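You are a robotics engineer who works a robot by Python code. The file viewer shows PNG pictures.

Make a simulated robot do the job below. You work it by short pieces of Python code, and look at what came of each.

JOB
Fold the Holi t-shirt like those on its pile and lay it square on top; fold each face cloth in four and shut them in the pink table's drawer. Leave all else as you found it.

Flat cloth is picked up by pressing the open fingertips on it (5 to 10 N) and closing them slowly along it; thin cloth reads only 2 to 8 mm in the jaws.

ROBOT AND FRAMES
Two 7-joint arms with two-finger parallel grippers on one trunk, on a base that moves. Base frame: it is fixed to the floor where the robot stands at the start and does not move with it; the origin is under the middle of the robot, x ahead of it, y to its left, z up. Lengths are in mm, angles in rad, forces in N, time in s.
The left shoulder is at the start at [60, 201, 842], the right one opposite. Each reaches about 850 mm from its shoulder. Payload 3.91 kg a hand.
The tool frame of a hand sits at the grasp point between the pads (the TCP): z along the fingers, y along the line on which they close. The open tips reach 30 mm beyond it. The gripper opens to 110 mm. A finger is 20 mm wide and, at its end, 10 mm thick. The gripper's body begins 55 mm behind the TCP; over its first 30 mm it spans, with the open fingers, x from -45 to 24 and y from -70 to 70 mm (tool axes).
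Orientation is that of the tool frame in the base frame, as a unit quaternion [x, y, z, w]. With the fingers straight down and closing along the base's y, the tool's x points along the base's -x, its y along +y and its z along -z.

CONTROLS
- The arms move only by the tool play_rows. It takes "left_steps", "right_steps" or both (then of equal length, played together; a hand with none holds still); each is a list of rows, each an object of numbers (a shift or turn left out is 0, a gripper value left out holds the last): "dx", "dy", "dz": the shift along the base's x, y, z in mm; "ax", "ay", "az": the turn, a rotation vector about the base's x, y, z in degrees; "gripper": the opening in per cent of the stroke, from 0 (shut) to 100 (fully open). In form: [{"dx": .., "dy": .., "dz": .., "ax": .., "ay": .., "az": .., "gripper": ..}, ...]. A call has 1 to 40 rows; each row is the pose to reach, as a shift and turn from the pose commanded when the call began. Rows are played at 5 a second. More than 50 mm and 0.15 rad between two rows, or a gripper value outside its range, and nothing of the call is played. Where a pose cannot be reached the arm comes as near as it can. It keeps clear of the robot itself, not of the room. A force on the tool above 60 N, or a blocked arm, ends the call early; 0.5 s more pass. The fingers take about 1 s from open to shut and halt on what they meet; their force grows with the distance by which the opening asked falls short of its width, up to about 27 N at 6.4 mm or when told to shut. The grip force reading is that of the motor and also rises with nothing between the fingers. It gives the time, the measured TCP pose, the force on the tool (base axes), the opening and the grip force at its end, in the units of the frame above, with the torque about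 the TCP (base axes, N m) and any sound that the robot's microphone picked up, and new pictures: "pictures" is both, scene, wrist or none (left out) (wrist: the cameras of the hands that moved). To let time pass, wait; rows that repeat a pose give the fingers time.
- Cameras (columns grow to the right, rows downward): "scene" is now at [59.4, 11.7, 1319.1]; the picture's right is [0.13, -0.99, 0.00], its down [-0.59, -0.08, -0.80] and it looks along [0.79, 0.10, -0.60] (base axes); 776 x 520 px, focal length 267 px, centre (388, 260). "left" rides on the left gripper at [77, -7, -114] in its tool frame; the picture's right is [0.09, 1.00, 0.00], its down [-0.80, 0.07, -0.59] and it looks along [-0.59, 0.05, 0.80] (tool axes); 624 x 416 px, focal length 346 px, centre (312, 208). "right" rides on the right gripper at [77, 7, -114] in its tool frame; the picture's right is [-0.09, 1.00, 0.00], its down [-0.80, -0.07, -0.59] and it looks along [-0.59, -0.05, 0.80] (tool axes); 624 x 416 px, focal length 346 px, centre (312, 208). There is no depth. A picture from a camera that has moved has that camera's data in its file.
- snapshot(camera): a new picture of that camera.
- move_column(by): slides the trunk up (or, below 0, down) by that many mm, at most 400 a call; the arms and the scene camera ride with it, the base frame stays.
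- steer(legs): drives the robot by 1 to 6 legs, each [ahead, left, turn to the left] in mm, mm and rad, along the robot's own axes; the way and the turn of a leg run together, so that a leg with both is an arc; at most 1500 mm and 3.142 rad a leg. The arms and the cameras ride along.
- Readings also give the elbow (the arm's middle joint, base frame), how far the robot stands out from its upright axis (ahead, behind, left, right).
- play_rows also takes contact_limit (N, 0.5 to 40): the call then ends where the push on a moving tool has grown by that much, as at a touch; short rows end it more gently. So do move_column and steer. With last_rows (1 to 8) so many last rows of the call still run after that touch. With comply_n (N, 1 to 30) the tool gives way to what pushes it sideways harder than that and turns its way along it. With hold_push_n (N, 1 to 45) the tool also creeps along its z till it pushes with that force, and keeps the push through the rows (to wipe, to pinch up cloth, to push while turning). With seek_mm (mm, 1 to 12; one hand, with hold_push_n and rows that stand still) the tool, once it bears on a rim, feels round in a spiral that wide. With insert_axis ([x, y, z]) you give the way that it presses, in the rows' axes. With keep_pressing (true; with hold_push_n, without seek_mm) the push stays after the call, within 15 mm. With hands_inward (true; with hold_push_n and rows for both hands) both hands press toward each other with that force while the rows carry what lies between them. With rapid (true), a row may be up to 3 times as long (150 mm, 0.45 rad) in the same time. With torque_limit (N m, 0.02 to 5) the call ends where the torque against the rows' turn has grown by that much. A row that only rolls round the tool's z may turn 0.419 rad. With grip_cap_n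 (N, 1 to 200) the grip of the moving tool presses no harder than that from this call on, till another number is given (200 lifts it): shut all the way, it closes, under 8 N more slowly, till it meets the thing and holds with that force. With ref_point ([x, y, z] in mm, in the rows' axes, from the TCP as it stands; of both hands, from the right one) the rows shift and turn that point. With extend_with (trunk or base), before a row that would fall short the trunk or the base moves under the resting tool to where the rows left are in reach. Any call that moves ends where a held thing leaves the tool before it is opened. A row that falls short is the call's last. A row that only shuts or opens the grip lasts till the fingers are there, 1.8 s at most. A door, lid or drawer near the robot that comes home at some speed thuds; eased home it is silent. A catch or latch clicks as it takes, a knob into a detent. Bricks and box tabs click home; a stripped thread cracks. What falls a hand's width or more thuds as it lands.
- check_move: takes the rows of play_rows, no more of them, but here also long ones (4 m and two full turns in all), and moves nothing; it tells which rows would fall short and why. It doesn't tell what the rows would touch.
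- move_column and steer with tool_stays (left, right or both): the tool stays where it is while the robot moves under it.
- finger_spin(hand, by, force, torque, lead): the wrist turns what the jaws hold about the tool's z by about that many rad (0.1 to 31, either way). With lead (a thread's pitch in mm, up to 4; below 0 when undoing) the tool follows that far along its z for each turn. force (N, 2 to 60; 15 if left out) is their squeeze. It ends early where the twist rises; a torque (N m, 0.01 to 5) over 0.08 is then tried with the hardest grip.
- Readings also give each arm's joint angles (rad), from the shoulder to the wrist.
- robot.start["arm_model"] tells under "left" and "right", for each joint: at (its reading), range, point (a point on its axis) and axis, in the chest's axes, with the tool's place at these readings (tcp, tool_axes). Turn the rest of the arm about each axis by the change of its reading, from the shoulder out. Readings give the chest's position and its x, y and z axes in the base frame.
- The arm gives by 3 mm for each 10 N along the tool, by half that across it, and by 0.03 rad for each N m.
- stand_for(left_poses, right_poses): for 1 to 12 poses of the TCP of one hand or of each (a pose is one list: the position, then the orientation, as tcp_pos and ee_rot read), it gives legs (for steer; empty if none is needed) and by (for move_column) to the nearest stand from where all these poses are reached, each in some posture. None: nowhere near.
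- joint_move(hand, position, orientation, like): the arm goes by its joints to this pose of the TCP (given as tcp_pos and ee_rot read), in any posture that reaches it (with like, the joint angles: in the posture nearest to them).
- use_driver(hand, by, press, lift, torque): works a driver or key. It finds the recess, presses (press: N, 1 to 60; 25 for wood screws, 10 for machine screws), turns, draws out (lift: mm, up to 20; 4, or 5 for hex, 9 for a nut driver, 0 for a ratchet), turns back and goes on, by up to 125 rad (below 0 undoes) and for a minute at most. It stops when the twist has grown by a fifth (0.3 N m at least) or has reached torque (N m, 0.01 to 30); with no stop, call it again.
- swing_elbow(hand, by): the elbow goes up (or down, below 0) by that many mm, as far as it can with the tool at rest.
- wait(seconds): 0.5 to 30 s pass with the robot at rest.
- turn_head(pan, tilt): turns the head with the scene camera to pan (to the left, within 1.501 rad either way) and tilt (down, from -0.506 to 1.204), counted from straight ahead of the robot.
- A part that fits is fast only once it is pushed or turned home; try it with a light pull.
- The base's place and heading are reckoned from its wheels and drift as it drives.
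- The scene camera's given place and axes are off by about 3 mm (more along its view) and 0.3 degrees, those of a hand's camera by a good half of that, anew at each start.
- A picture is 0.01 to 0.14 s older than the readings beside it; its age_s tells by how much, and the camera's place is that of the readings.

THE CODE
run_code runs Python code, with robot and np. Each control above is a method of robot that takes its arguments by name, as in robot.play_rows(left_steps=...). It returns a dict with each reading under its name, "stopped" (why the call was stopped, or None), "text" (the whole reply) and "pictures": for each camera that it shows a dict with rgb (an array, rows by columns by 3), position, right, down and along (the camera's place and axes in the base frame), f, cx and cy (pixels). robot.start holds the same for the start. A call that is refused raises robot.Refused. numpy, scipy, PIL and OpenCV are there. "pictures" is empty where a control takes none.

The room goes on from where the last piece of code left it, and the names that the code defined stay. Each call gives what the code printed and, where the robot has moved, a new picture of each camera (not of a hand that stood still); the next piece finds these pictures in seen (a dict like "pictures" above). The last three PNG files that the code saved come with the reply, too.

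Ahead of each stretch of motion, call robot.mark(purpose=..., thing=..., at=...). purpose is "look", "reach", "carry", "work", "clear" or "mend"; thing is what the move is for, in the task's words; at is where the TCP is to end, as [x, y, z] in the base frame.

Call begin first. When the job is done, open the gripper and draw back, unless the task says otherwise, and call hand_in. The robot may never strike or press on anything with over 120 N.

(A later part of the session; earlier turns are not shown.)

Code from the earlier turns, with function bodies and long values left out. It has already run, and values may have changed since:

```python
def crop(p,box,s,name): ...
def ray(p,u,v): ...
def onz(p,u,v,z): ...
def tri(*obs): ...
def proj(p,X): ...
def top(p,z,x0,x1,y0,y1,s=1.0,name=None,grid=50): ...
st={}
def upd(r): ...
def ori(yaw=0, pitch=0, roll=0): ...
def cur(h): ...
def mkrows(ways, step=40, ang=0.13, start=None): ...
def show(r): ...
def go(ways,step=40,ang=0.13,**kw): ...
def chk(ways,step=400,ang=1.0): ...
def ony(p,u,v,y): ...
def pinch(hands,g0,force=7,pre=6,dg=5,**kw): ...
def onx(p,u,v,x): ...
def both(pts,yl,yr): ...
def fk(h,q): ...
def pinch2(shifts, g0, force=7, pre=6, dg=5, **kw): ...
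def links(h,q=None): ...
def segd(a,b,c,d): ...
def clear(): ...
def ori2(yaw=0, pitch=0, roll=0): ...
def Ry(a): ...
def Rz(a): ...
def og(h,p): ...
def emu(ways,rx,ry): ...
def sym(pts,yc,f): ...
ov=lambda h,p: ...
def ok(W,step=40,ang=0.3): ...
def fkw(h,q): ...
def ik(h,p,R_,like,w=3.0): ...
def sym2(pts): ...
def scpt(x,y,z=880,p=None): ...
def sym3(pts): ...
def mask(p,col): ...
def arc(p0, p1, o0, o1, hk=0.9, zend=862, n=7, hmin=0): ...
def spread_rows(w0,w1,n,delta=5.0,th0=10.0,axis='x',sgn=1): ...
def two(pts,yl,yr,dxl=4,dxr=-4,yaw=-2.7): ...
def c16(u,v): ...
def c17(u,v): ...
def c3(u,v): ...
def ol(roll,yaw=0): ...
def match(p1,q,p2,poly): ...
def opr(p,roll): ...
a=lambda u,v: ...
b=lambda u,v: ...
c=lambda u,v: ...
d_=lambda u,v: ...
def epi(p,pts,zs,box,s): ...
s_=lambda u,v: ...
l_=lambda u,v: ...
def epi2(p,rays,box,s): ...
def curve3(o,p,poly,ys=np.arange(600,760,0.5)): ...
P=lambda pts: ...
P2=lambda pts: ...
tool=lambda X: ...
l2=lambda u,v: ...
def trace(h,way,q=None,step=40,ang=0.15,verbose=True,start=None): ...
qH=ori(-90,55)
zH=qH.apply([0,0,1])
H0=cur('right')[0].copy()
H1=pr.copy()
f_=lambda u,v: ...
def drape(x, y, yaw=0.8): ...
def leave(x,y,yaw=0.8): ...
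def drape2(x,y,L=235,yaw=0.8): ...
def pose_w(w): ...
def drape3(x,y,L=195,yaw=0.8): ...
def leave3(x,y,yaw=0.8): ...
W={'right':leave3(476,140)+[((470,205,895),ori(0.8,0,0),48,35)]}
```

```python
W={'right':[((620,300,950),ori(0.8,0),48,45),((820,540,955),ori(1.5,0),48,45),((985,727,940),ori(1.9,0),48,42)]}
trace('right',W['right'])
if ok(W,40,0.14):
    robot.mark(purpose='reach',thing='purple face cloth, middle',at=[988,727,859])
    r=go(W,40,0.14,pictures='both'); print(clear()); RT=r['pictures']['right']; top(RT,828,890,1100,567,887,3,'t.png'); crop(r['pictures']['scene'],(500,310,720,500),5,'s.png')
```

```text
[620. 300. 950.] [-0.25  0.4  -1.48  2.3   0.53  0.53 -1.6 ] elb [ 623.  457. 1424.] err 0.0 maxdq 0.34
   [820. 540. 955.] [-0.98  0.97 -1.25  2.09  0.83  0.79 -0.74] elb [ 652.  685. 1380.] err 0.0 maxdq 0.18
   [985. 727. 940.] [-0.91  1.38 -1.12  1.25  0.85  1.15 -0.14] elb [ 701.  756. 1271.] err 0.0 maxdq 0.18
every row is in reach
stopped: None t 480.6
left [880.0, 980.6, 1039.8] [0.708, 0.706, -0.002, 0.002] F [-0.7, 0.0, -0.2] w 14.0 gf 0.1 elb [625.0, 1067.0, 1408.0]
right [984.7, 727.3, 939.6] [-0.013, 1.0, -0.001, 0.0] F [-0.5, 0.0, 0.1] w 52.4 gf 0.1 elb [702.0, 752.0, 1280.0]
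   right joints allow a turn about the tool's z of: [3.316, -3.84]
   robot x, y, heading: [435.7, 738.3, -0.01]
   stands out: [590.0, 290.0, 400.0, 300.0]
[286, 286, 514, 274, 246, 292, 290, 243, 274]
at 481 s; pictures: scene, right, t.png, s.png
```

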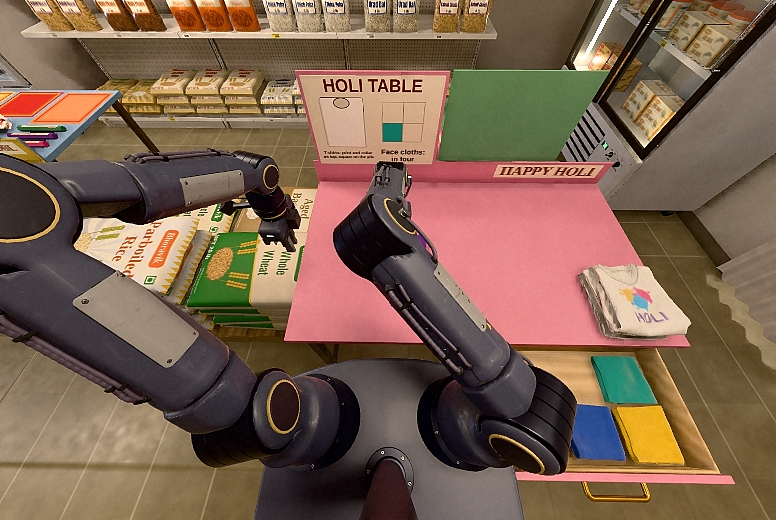

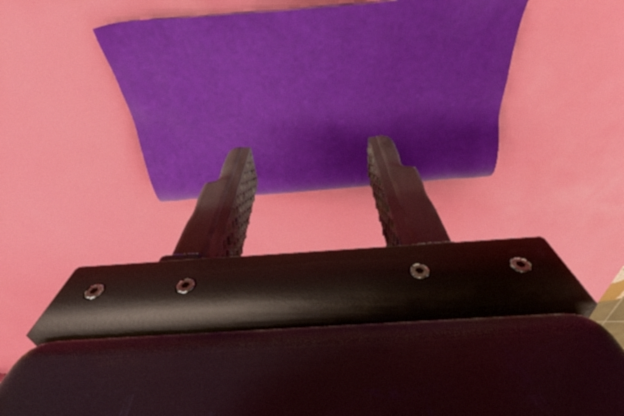

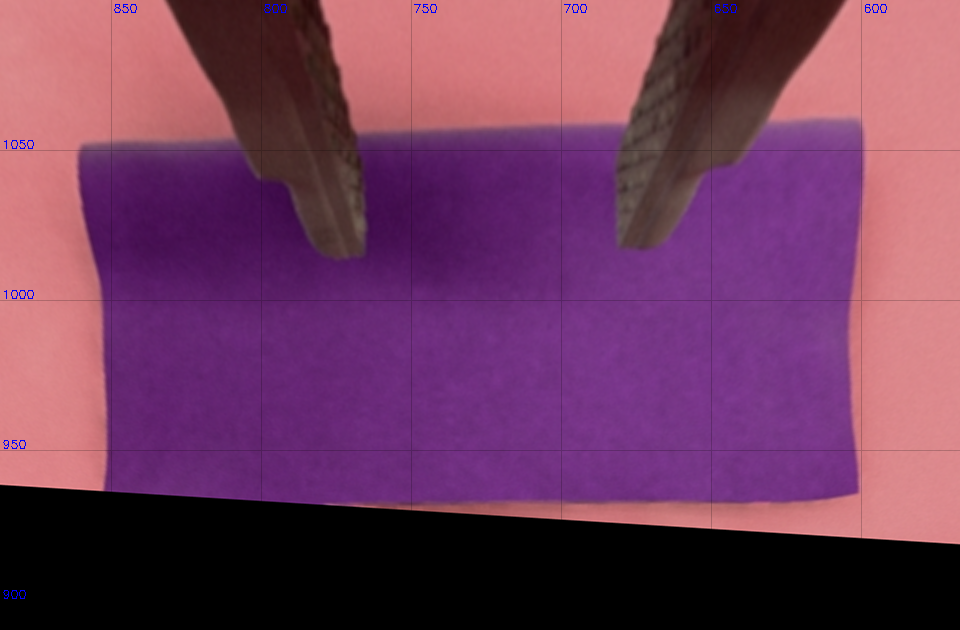

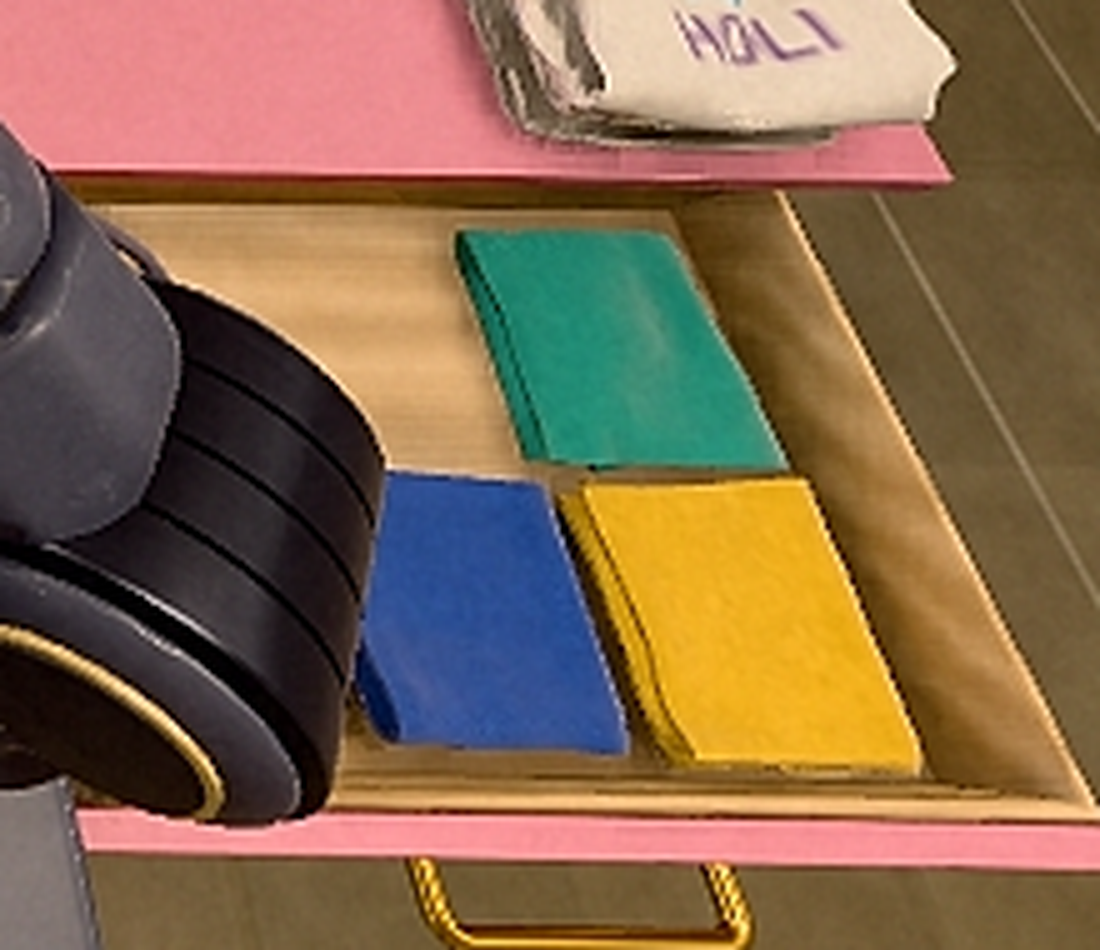

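```python
r=go({'right':[((988,728,880),ori(1.5,0),48,25),((988,728,859),ori(1.5,0),48,11)]},25,0.14)
if min(clear())>150:
    robot.mark(purpose='work',thing='purple face cloth: pinch its middle',at=[988,728,856])
    r=pinch2({'right':(0,0)},48,force=9,pre=5,dg=5,pictures='both'); RT=r['pictures']['right']; S=r['pictures']['scene']
```

```text
stopped: None t 482.2
left [879.9, 980.6, 1039.9] [0.708, 0.706, -0.002, 0.002] F [-0.9, 0.1, -0.3] w 14.0 gf 0.0 elb [625.0, 1067.0, 1408.0]
right [987.8, 727.5, 859.6] [-0.013, 1.0, -0.001, 0.0] F [0.1, 0.0, 1.1] w 52.4 gf 0.2 elb [725.0, 756.0, 1235.0]
   right joints allow a turn about the tool's z of: [3.316, -3.84]
   robot x, y, heading: [435.7, 738.3, -0.01]
   stands out: [600.0, 290.0, 400.0, 300.0]
stopped: None t 487.8
left [879.8, 980.7, 1039.9] [0.708, 0.706, -0.002, 0.002] F [-0.8, 0.1, -0.3] w 14.0 gf 0.1 elb [625.0, 1067.0, 1408.0]
right [988.7, 727.9, 856.5] [-0.015, 1.0, 0.002, 0.003] F [0.3, 1.3, 8.4] w 8.8 gf 26.9 elb [727.0, 755.0, 1235.0]
   right joints allow a turn about the tool's z of: [3.316, -3.84]
   robot x, y, heading: [435.7, 738.3, -0.01]
   stands out: [600.0, 290.0, 400.0, 300.0]
at 488 s; pictures: scene, right
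```

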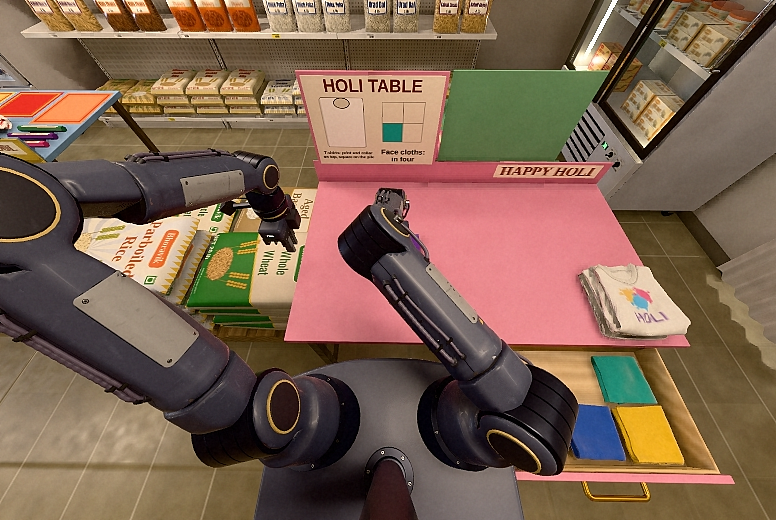

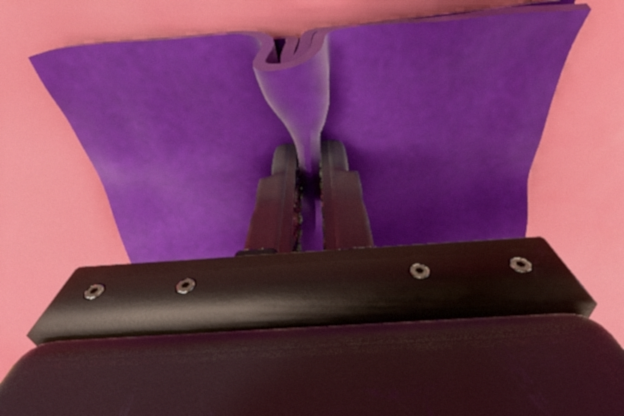

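```python
W={'right':[((988,728,900),ori(1.5,0),0,15),((975,715,995),ori(1,0),0,28),((790,480,1005),ori(0.8,0,10),0,38)]}
if ok(W,30,0.14):
    robot.mark(purpose='carry',thing='purple face cloth',at=[790,480,1005])
    r=go(W,25,0.14,pictures='both'); S=r['pictures']['scene']; print(st['right_joint angles'])
    crop(S,(420,235,560,375),7,'s.png')
```

```text
every row is in reach
stopped: None t 491.3
left [879.8, 979.7, 1040.0] [0.708, 0.706, -0.001, 0.001] F [-0.9, 0.1, -0.3] w 14.0 gf 0.1 elb [625.0, 1067.0, 1407.0]
right [788.8, 478.7, 1000.1] [-0.008, 0.996, 0.085, -0.002] F [0.1, 0.3, -0.3] w 8.7 gf 26.6 elb [627.0, 588.0, 1428.0]
   right joints allow a turn about the tool's z of: [4.363, -2.793]
   robot x, y, heading: [435.7, 738.3, -0.01]
   stands out: [500.0, 290.0, 400.0, 350.0]
[-0.871, 0.644, -1.374, 2.126, 0.613, 0.887, -0.853]
at 492 s; pictures: scene, right, s.png
```

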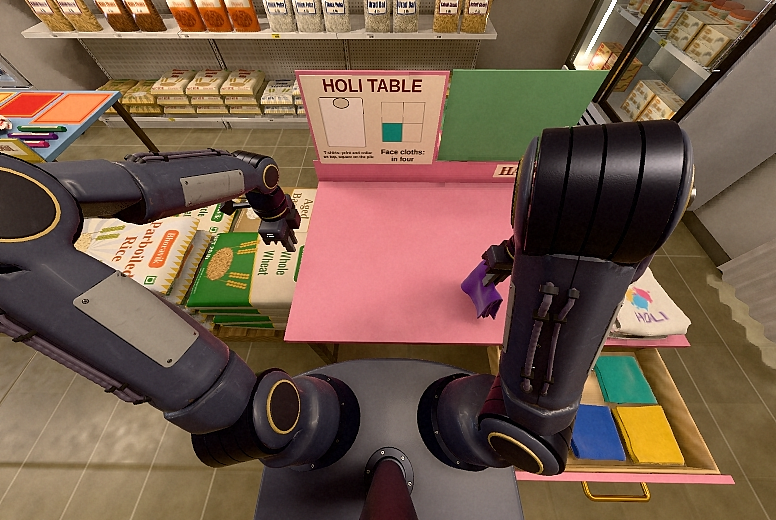

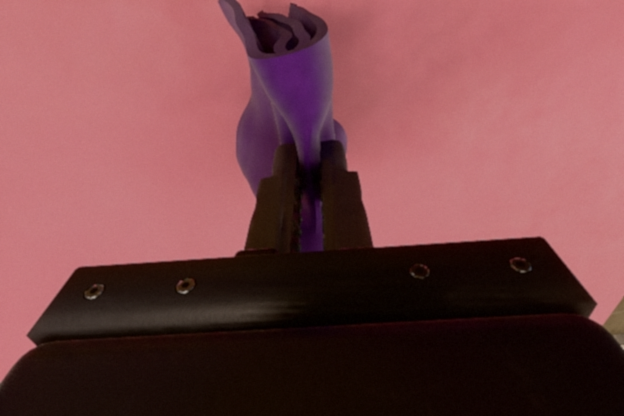

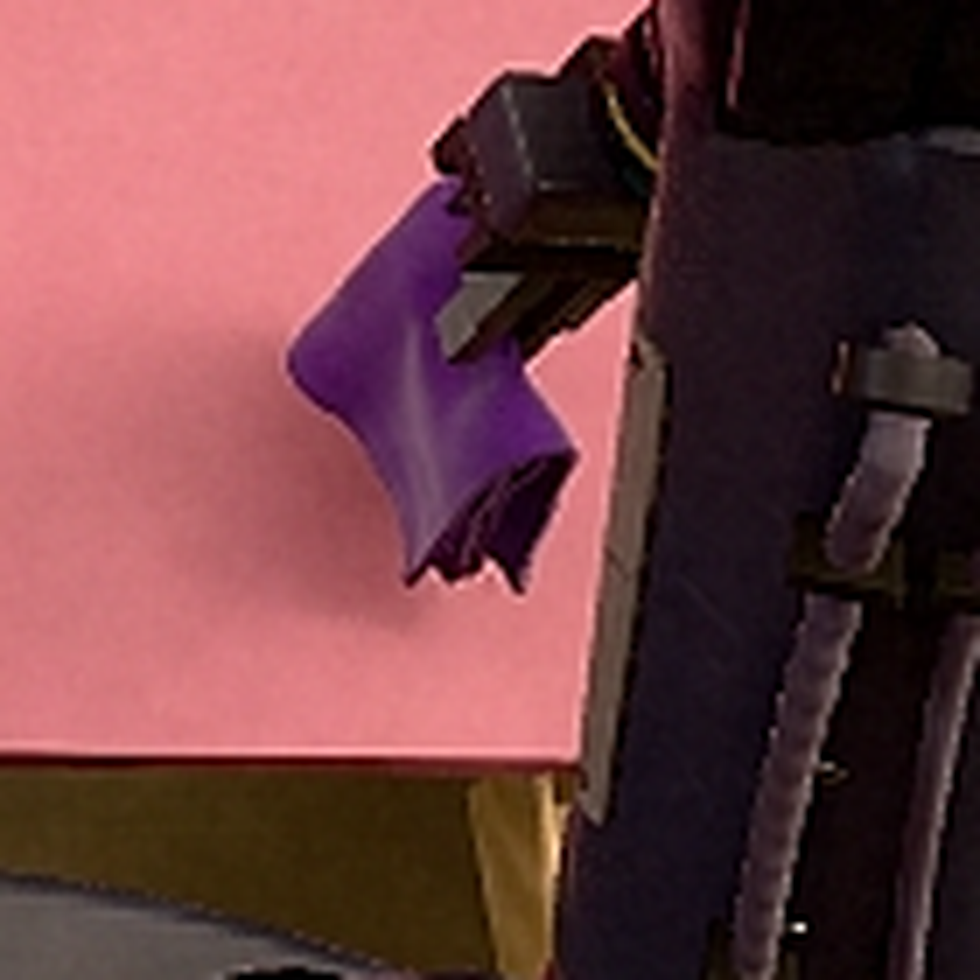

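```python
Rp=r['pictures']['right']; g_=lambda u,v:(S,420+u/7,235+v/7)
for n,uv in dict(cR=(522,595),mid=(532,540),loop=(578,455),cL=(405,585),c2=(450,585),c3=(475,575)).items():
    for x in (720,732,744):
        X=onx(*g_(*uv),x); print(n,X.round(),proj(Rp,X).round(),end=' | ')
    print()
crop(Rp,(200,0,380,120),6,'r.png')
```

```text
cR [720. 459. 903.] [230. -18.] | cR [732. 445. 870.] [213.   6.] | cR [744. 431. 836.] [200.  23.] | 
mid [720. 474. 958.] [266. -15.] | mid [732. 461. 927.] [238.  15.] | mid [744. 448. 897.] [219.  35.] | 
loop [ 720.  484. 1029.] [331.  -2.] | loop [ 732.  471. 1002.] [272.  42.] | loop [744. 459. 975.] [238.  67.] | 
cL [720. 506. 915.] [326. -26.] | cL [732. 494. 882.] [296.  -1.] | cL [744. 483. 849.] [275.  17.] | 
c2 [720. 489. 914.] [292. -23.] | c2 [732. 477. 881.] [266.   2.] | c2 [744. 465. 849.] [248.  20.] | 
c3 [720. 483. 924.] [282. -21.] | c3 [732. 471. 892.] [256.   5.] | c3 [744. 458. 860.] [238.  23.] |
at 492 s; pictures: r.png
```

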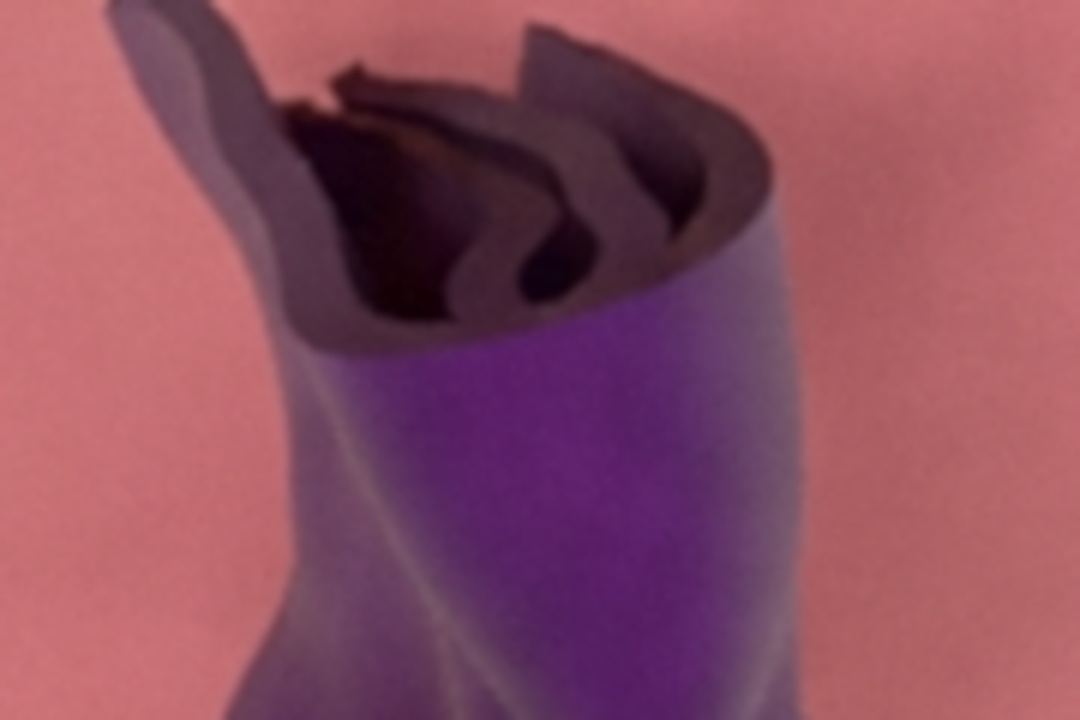

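```python
x,y=603,143
W={'right':[((650,375,1000),ori(0.8,0,18),0,40),((x,345,950),ori(0.8,0,26),0,30),((x,y+198,870),ori(0.8,0,36),0,28),((x,y+190,838),ori(0.8,0,38),0,16),((x,y+138,830),ori(0.8,0,38),0,20),((x,y+98,817),ori(0.8,0,38),0,20),((x,y+58,794),ori(0.8,0,39),0,20),((x,y+26,770),ori(0.8,0,41),0,20),((x,y,752),ori(0.8,0,42),0,14)]}
print(len(mkrows(W,30,0.14)['right_steps']))
if ok(W,30,0.14):
    robot.mark(purpose='carry',thing='purple face cloth: lay it folded in the drawer',at=[x,y,752])
    r=go(W,30,0.14,pictures='both'); print(st['right_joint angles']); S=r['pictures']['scene']; crop(S,(500,310,720,500),5,'s.png')
```

```text
28
every row is in reach
stopped: None t 500.3
left [879.8, 978.6, 1040.3] [0.708, 0.706, -0.001, 0.001] F [-1.0, 0.1, 0.0] w 14.0 gf 0.1 elb [625.0, 1067.0, 1407.0]
right [603.4, 142.3, 752.7] [-0.007, 0.933, 0.36, 0.005] F [-0.8, 0.5, 0.3] w 8.5 gf 27.1 elb [643.0, 231.0, 1117.0]
   right joints allow a turn about the tool's z of: [4.887, -1.396]
   robot x, y, heading: [435.7, 738.3, -0.01]
   stands out: [500.0, 290.0, 400.0, 790.0]
[1.091, 1.269, -0.733, 0.925, 0.714, 1.555, -1.721]
at 501 s; pictures: scene, right, s.png
```

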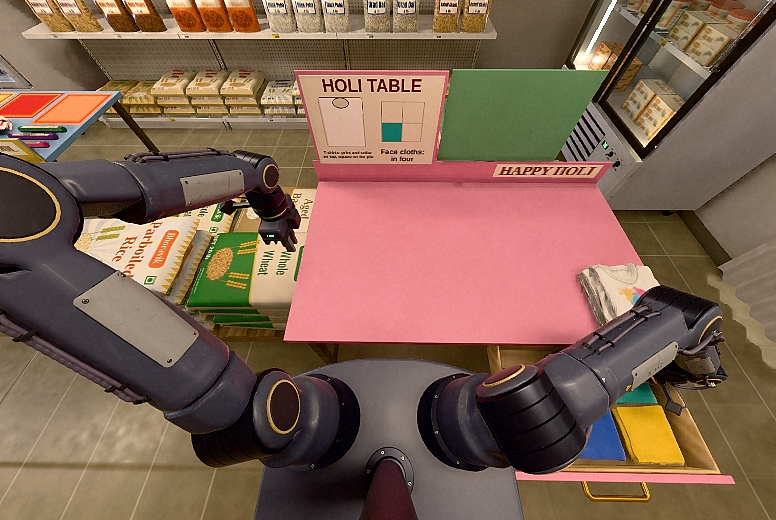

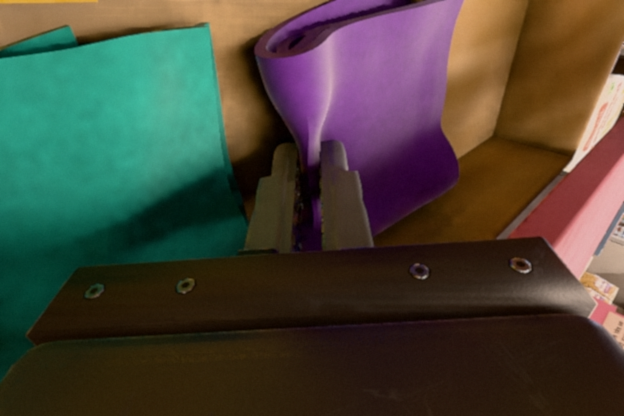

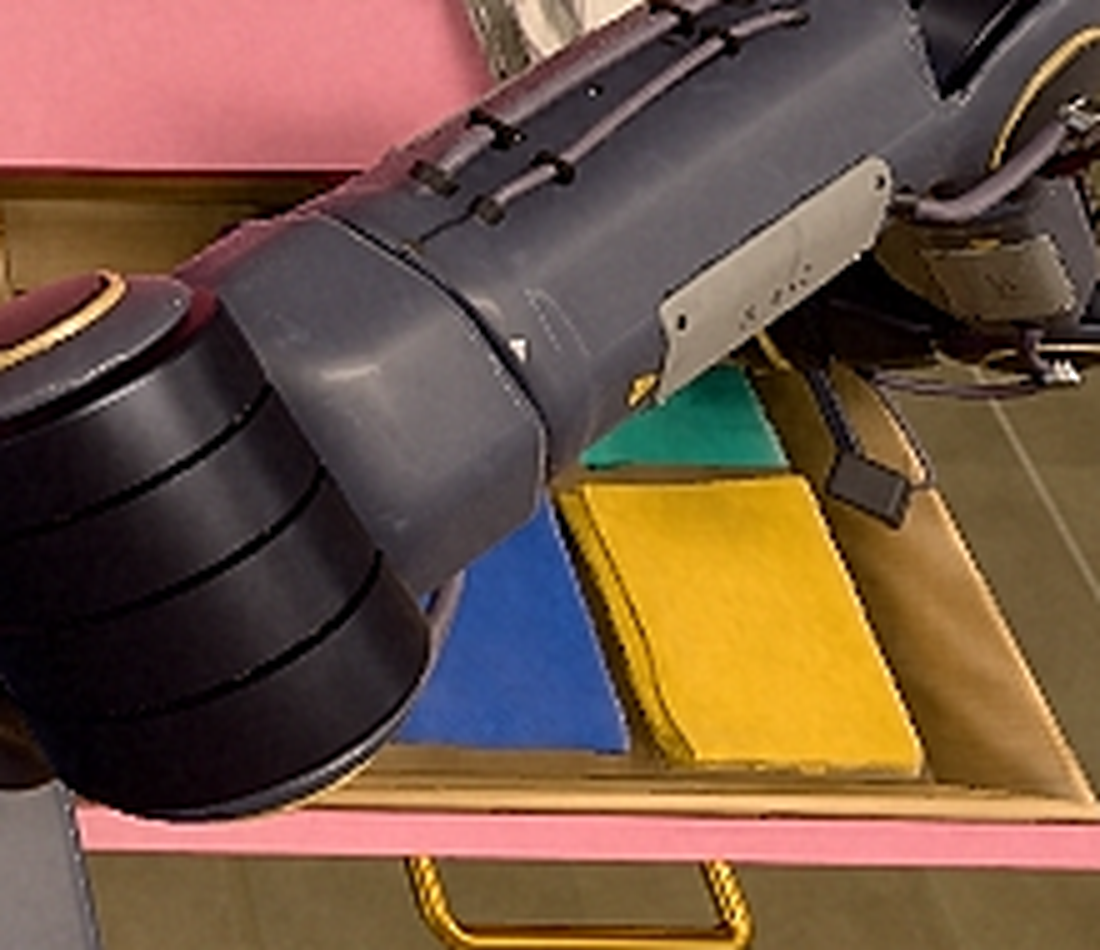

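```python
crop(r['pictures']['right'],(230,0,490,130),5,'r0.png')
W={'right':leave3(603,143)+[((585,215,850),ori(-20,0,6),60,30),((540,315,835),ori(-90,0),70,30)]}
trace('right',W['right'])
if ok(W,30,0.14):
    robot.mark(purpose='clear',thing='purple face cloth',at=[540,315,835])
    r=go(W,30,0.145,pictures='both'); RT=r['pictures']['right']; print(st['right_joint angles']); crop(RT,(60,40,560,250),3,'r.png')
```

```text
[603. 143. 754.] [ 1.08  1.26 -0.74  0.94  0.71  1.55 -1.72] elb [ 645.  231. 1119.] err 0.0 maxdq 0.01
   [603. 142. 756.] [ 1.08  1.26 -0.74  0.94  0.71  1.55 -1.72] elb [ 645.  231. 1120.] err 0.0 maxdq 0.0
   [603. 132. 770.] [ 1.04  1.19 -0.76  1.04  0.72  1.45 -1.75] elb [ 653.  236. 1147.] err 0.0 maxdq 0.1
   [603. 135. 806.] [ 0.9   1.01 -0.82  1.32  0.73  1.21 -1.82] elb [ 671.  260. 1211.] err 0.0 maxdq 0.28
   [585. 215. 850.] [ 0.58  0.71 -0.96  1.98  0.93  0.65 -1.74] elb [ 679.  330. 1318.] err 0.0 maxdq 0.25
   [540. 315. 835.] [ 0.6   0.69 -0.9   2.4   1.81  0.44 -1.47] elb [ 672.  328. 1322.] err 0.0 maxdq 0.16
every row is in reach
stopped: None t 505.7
left [879.9, 979.1, 1040.1] [0.708, 0.706, -0.002, 0.001] F [-0.9, 0.1, -0.2] w 14.0 gf 0.0 elb [626.0, 1067.0, 1407.0]
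right [540.4, 315.1, 835.1] [0.71, 0.704, -0.001, -0.003] F [-0.3, -0.2, 0.2] w 76.4 gf 0.0 elb [662.0, 326.0, 1327.0]
   right joints allow a turn about the tool's z of: [5.585, -1.745]
   robot x, y, heading: [435.7, 738.3, -0.01]
   stands out: [500.0, 290.0, 400.0, 480.0]
[0.641, 0.668, -0.859, 2.391, 1.796, 0.401, -1.463]
at 506 s; pictures: scene, right, r0.png, r.png
```

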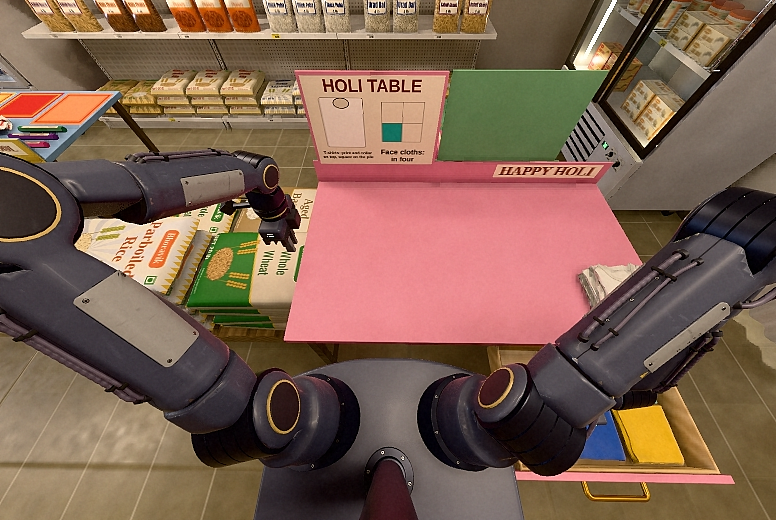

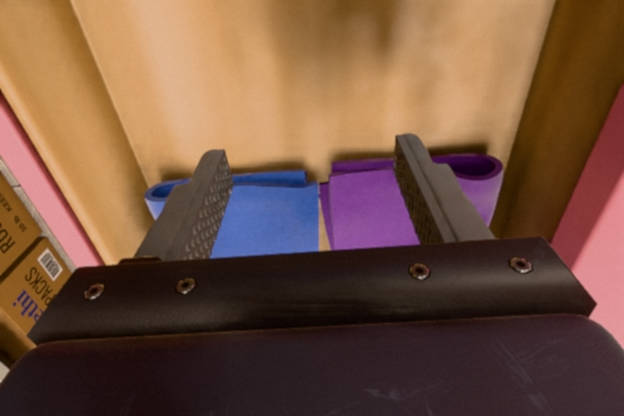

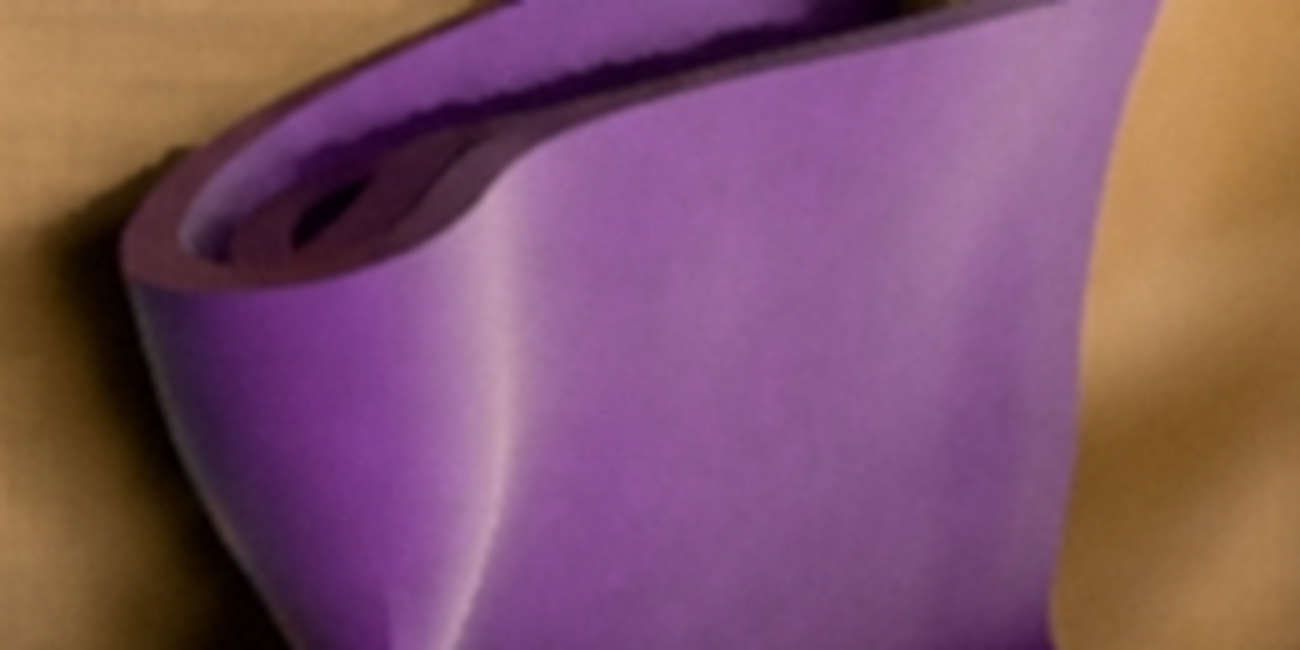

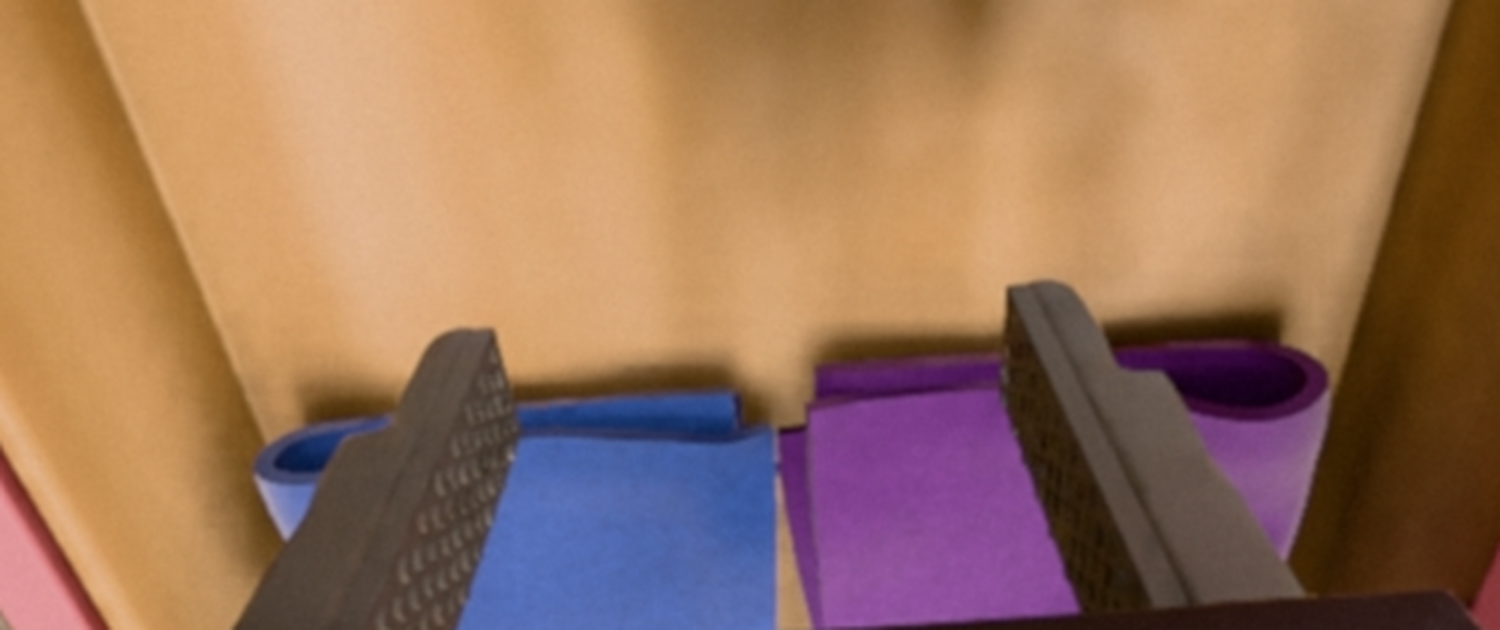

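```python
GH2=H1+[2,-0.5,-0.3]
W={'right':[((460,260,870),ori(-90,20),24,40),((335,208,850),ori(-90,44),24,40),(GH2-42*zH+[0,0,4],qH,24,25),(GH2-22*zH,qH,24,14)]}
W2={'right':W['right']+[(GH2,qH,24),(H0+[3,0,0],qH,0,60)]}
trace('right',W2['right'])
if ok(W2,35,0.2):
    robot.mark(purpose='reach',thing='drawer handle',at=[float(v) for v in GH2])
    r=go(W,30,0.14,pictures='both'); print(st['right_joint angles']); RH2=r['pictures']['right']
    print([onz(RH2,u,v,746.5).round().tolist() for u,v in((312,100),)]); crop(RH2,(100,0,540,260),3,'r.png'); crop(r['pictures']['scene'],(500,310,720,500),5,'s.png')
```

```text
[460. 260. 870.] [ 1.16  0.63 -0.95  2.18  1.37  0.98 -1.54] elb [ 574.  269. 1314.] err 0.0 maxdq 0.31
   [335. 208. 850.] [ 1.8   0.99 -0.76  1.56  1.26  1.63 -1.56] elb [ 430.  213. 1200.] err 0.0 maxdq 0.25
   [301. 200. 781.] [ 1.99  1.28 -0.63  1.17  1.32  1.79 -1.49] elb [ 361.  225. 1110.] err 0.0 maxdq 0.39
   [317. 200. 766.] [ 1.96  1.3  -0.61  1.19  1.34  1.75 -1.5 ] elb [ 370.  222. 1103.] err 0.0 maxdq 0.04
   [335. 200. 753.] [ 1.93  1.31 -0.6   1.23  1.36  1.71 -1.51] elb [ 380.  218. 1098.] err 0.0 maxdq 0.04
   [649. 193. 753.] [ 1.32  1.08 -0.38  1.72  1.72  1.24 -1.52] elb [ 568.  208. 1170.] err 0.0 maxdq 0.13
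every row is in reach
stopped: None t 509.5
left [879.0, 978.7, 1040.6] [0.708, 0.706, -0.001, 0.001] F [-0.9, 0.2, -0.2] w 14.0 gf 0.1 elb [627.0, 1067.0, 1408.0]
right [316.2, 201.1, 765.0] [0.627, 0.627, 0.325, 0.328] F [-1.1, -1.1, 0.4] w 26.2 gf 0.1 elb [367.0, 224.0, 1104.0]
   right joints allow a turn about the tool's z of: [4.538, -1.571]
   robot x, y, heading: [435.7, 738.3, -0.01]
   stands out: [500.0, 340.0, 400.0, 580.0]
[1.97, 1.3, -0.599, 1.192, 1.332, 1.74, -1.503]
[[347.0, 227.0, 746.0]]
at 509 s; pictures: scene, right, r.png, s.png
```

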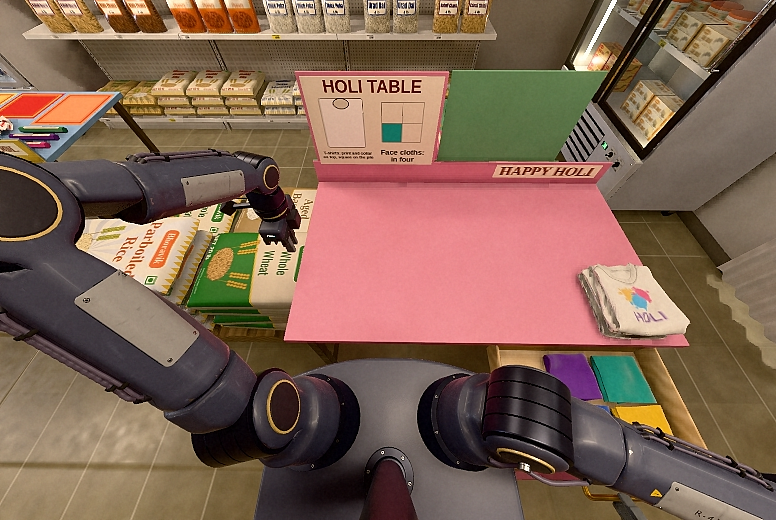

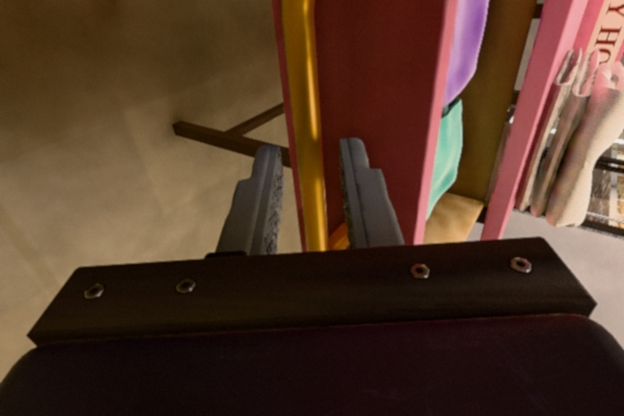

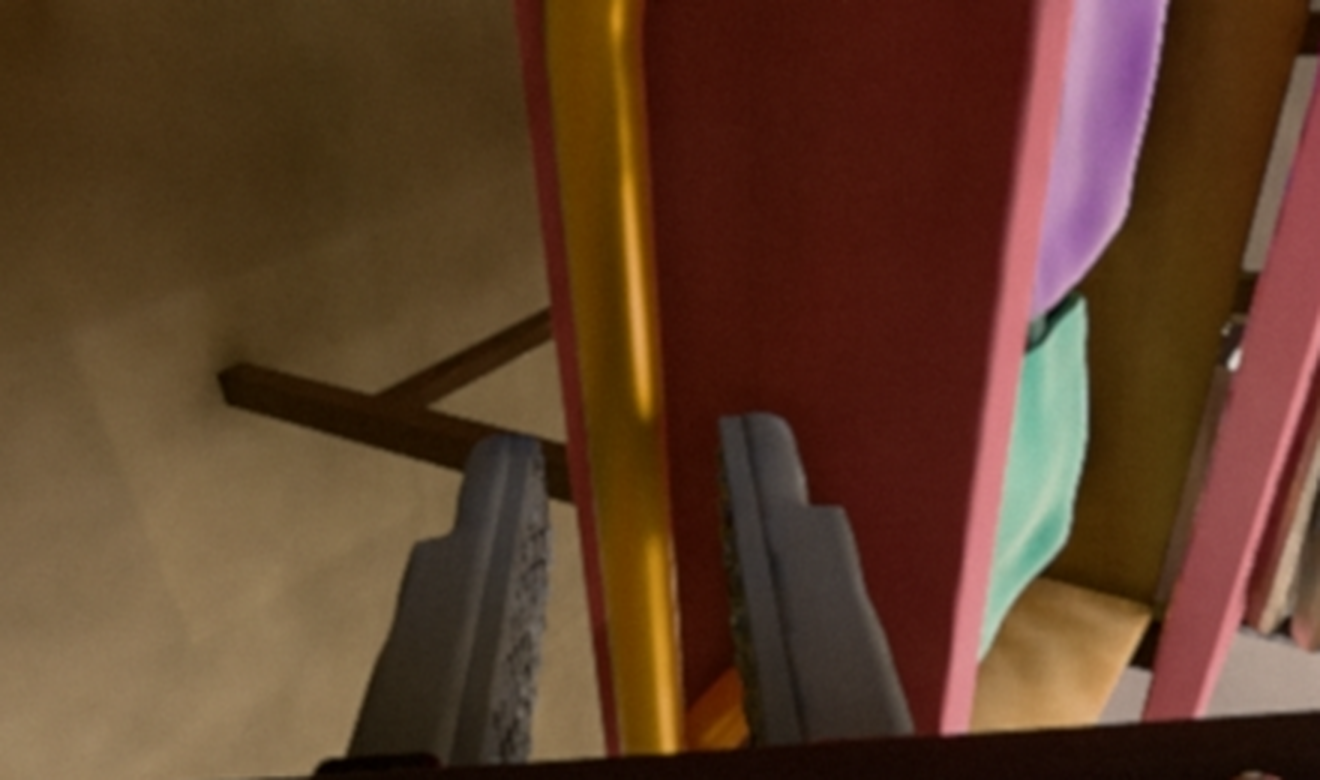

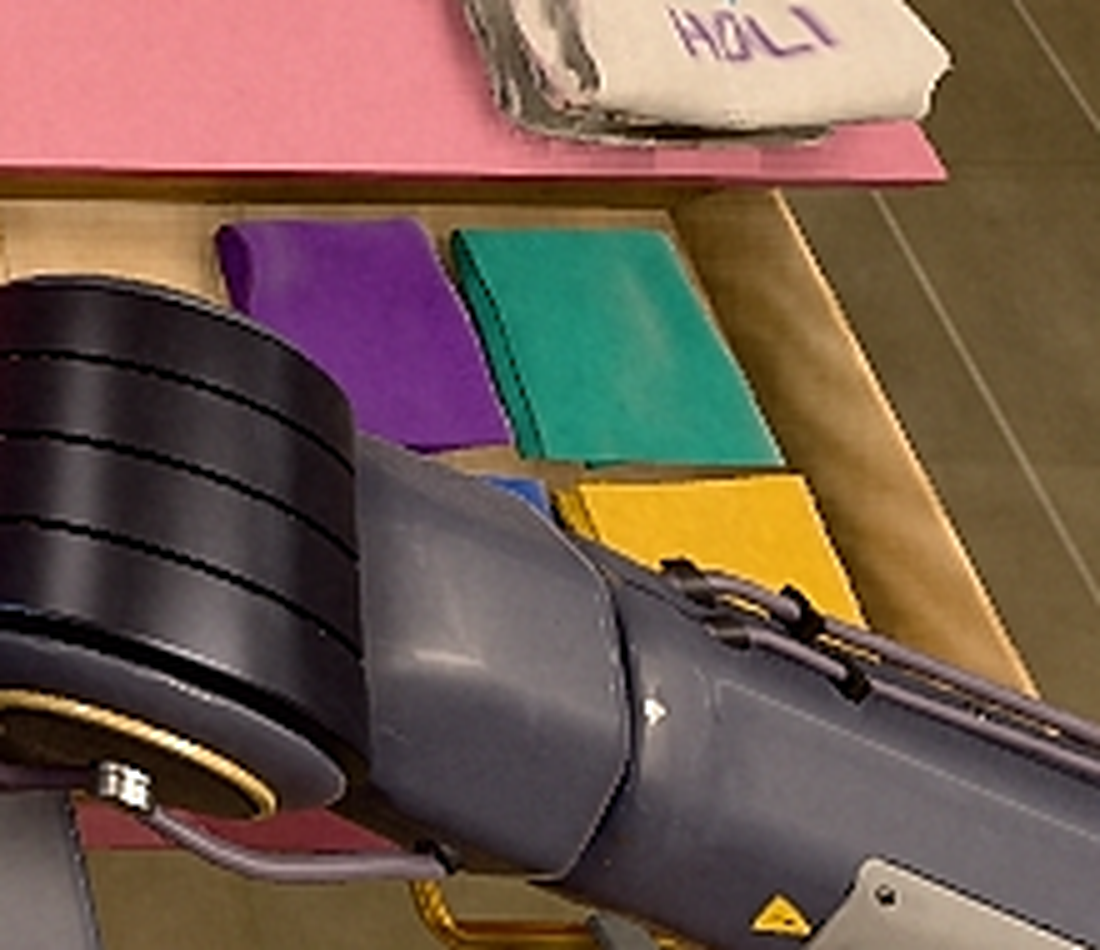

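```python
rows=mkrows({'right':[(GH2,qH,24,11)]})['right_steps']; rows+=[dict(rows[-1],gripper=0.)]
r=upd(robot.play_rows(right_steps=rows)); show(r)
if 9<st['right_grip_width']<14:
    p=cur('right')[0]; Ltot=H0[0]-p[0]-12; sl=(H0[1]-p[1])/(H0[0]-p[0]); print(Ltot,sl)
    v=np.array([3,6,10,14,17]+[19]*10+[17,14,11,8,6,4],float); ds=np.cumsum(v)*Ltot/v.sum()
    robot.mark(purpose='work',thing='drawer: push it shut',at=[float(v_) for v_ in H0])
    r=upd(robot.play_rows(right_steps=[dict(dx=float(s),dy=float(sl*s)) for s in ds],comply_n=10)); show(r)
    if r['stopped'] is None:
        n=int((H0[0]-cur('right')[0][0]+14)/3)+1
        r=upd(robot.play_rows(right_steps=[dict(dx=3.*k,dy=float(sl*3*k)) for k in range(1,n+1)],contact_limit=12,pictures='both')); show(r)
        crop(r['pictures']['right'],(100,0,620,260),2,'r.png'); crop(r['pictures']['scene'],(480,250,720,420),4,'s.png')
```

```text
stopped: None t 511.4
left [878.8, 978.4, 1040.8] [0.708, 0.706, -0.001, 0.001] F [-1.0, 0.1, -0.2] w 14.0 gf 0.1 elb [627.0, 1067.0, 1408.0]
right [334.8, 200.3, 752.2] [0.629, 0.626, 0.326, 0.326] F [-3.0, 0.3, 0.3] w 11.8 gf 27.1 elb [377.0, 220.0, 1101.0]
   right joints allow a turn about the tool's z of: [4.538, -1.571]
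   robot x, y, heading: [435.7, 738.3, -0.01]
   stands out: [500.0, 320.0, 400.0, 580.0]
298.99999999999994 -0.024758842443729962
stopped: None t 516.0
left [879.0, 978.5, 1040.7] [0.708, 0.706, -0.001, 0.001] F [-0.9, 0.3, -0.1] w 14.0 gf 0.1 elb [627.0, 1067.0, 1408.0]
right [627.5, 193.3, 752.0] [0.633, 0.626, 0.321, 0.323] F [-14.4, 2.1, 0.2] w 11.8 gf 27.3 elb [542.0, 205.0, 1174.0]
   right joints allow a turn about the tool's z of: [4.538, -1.396]
   robot x, y, heading: [435.7, 738.3, -0.01]
   stands out: [500.0, 290.0, 400.0, 590.0]
stopped: stopped in row 11 (right hand): the force on the tool changed by as much as was asked; the commanded pose now lies on the row's line, as far along as the tool got t 518.7
left [879.7, 978.9, 1040.4] [0.708, 0.706, -0.001, 0.001] F [-1.1, 0.0, -0.1] w 14.0 gf 0.1 elb [627.0, 1067.0, 1408.0]
right [647.8, 192.7, 751.9] [0.632, 0.626, 0.325, 0.322] F [-5.7, -0.5, 0.5] w 11.8 gf 27.3 elb [552.0, 207.0, 1176.0]
   right joints allow a turn about the tool's z of: [4.538, -1.396]
   robot x, y, heading: [436.0, 738.2, -0.008]
   stands out: [500.0, 290.0, 400.0, 590.0]
   heard: thud
   stopped in row 11 (right hand): the force on the tool changed by as much as was asked; the commanded pose now lies on the row's line, as far along as the tool got
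at 519 s; pictures: scene, right, r.png, s.png
```

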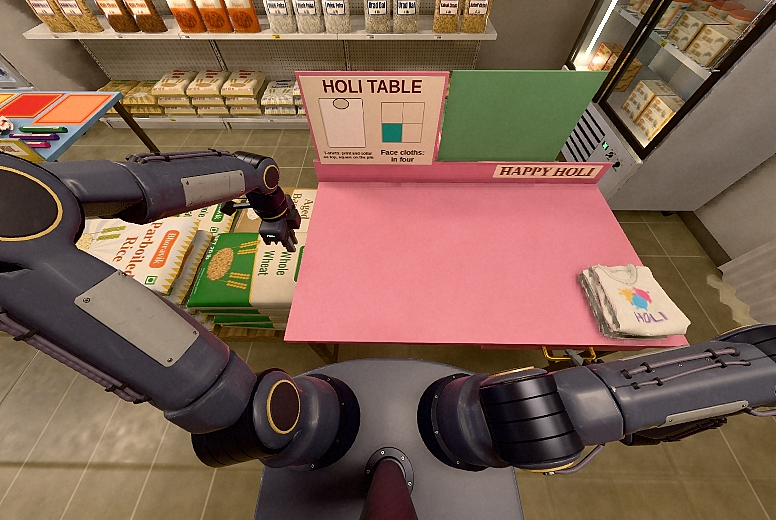

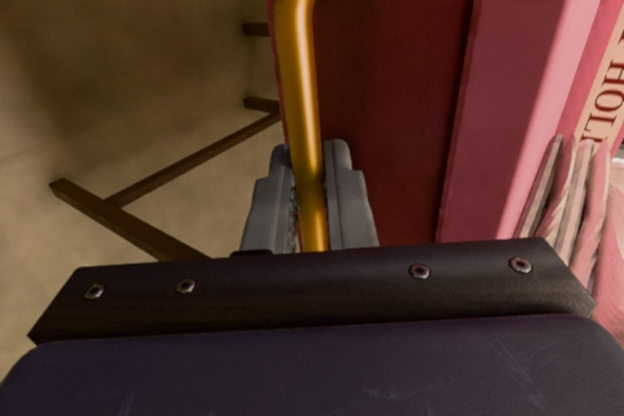

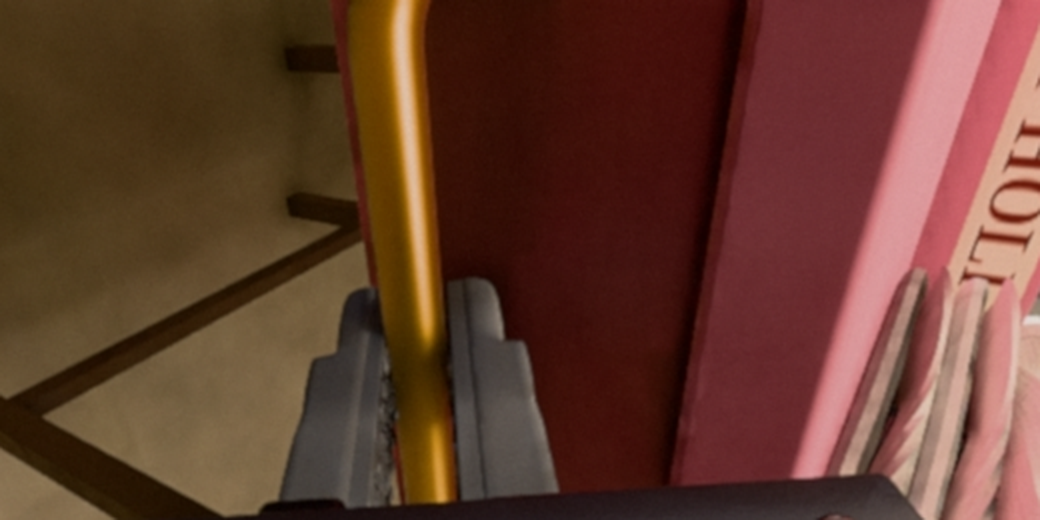

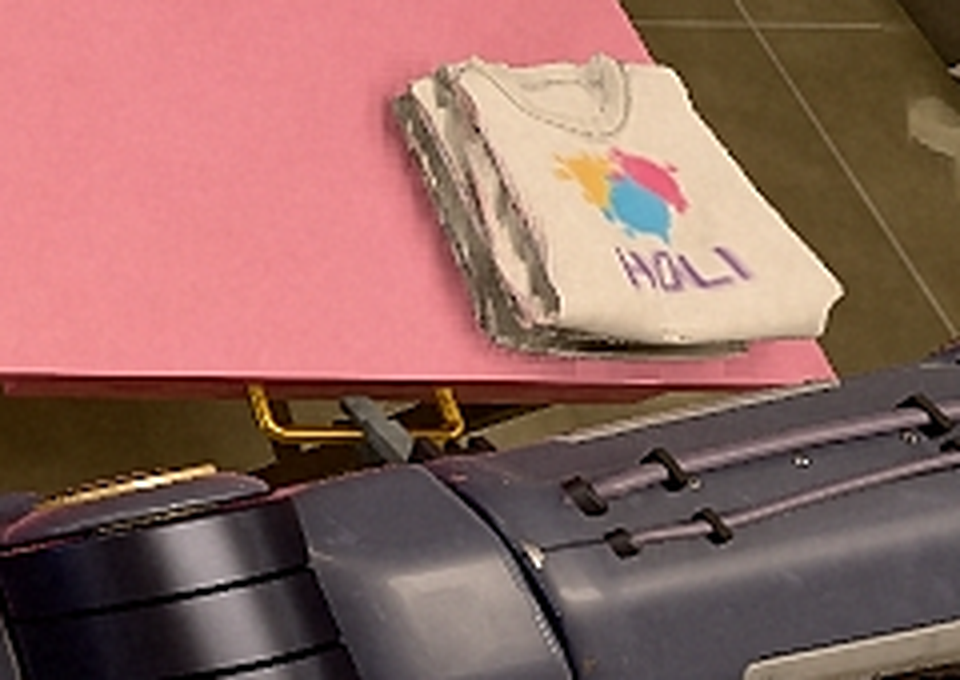

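```python
pr,qr=cur('right'); pl,ql=cur('left')
W={'right':[(pr+[-0.5,0,0],None,24,0.3),(pr-1.5*zH,None,24,0.6),(pr-45*zH,None,24,15),((575,215,850),ori(-90,48),80,30)],
   'left':[(pl,None,80),(pl,None,80),(pl,None,80),(pl,None,80)]}
if ok(W,30,0.14):
    robot.mark(purpose='clear',thing='drawer handle',at=[575,215,850])
    r=go(W,30,0.14,pictures='both'); S=r['pictures']['scene']; Rf=r['pictures']['right']
    crop(S,(480,250,720,420),4,'s.png'); top(S,885,640,960,-130,200,3,'t.png')
    print([proj(Rf,X).round().tolist() for X in ((1000,150,0),(1000,0,0),(1000,270,0),(800,150,0))])
```

```text
every row is in reach
stopped: None t 523.0
left [881.0, 980.3, 1039.9] [0.708, 0.706, -0.001, -0.001] F [-1.1, 0.1, -0.1] w 88.1 gf 0.1 elb [628.0, 1067.0, 1407.0]
right [575.3, 214.6, 851.1] [0.641, 0.647, 0.291, 0.293] F [-0.7, -1.0, -0.1] w 88.2 gf 0.1 elb [530.0, 238.0, 1278.0]
   left joints allow a turn about the tool's z of: [1.92, -5.585]
   right joints allow a turn about the tool's z of: [4.363, -1.396]
   robot x, y, heading: [435.7, 738.3, -0.01]
   stands out: [500.0, 290.0, 400.0, 570.0]
[[176.0, 33.0], [192.0, 91.0], [160.0, -22.0], [98.0, 50.0]]
at 523 s; pictures: scene, right, left, s.png, t.png
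```

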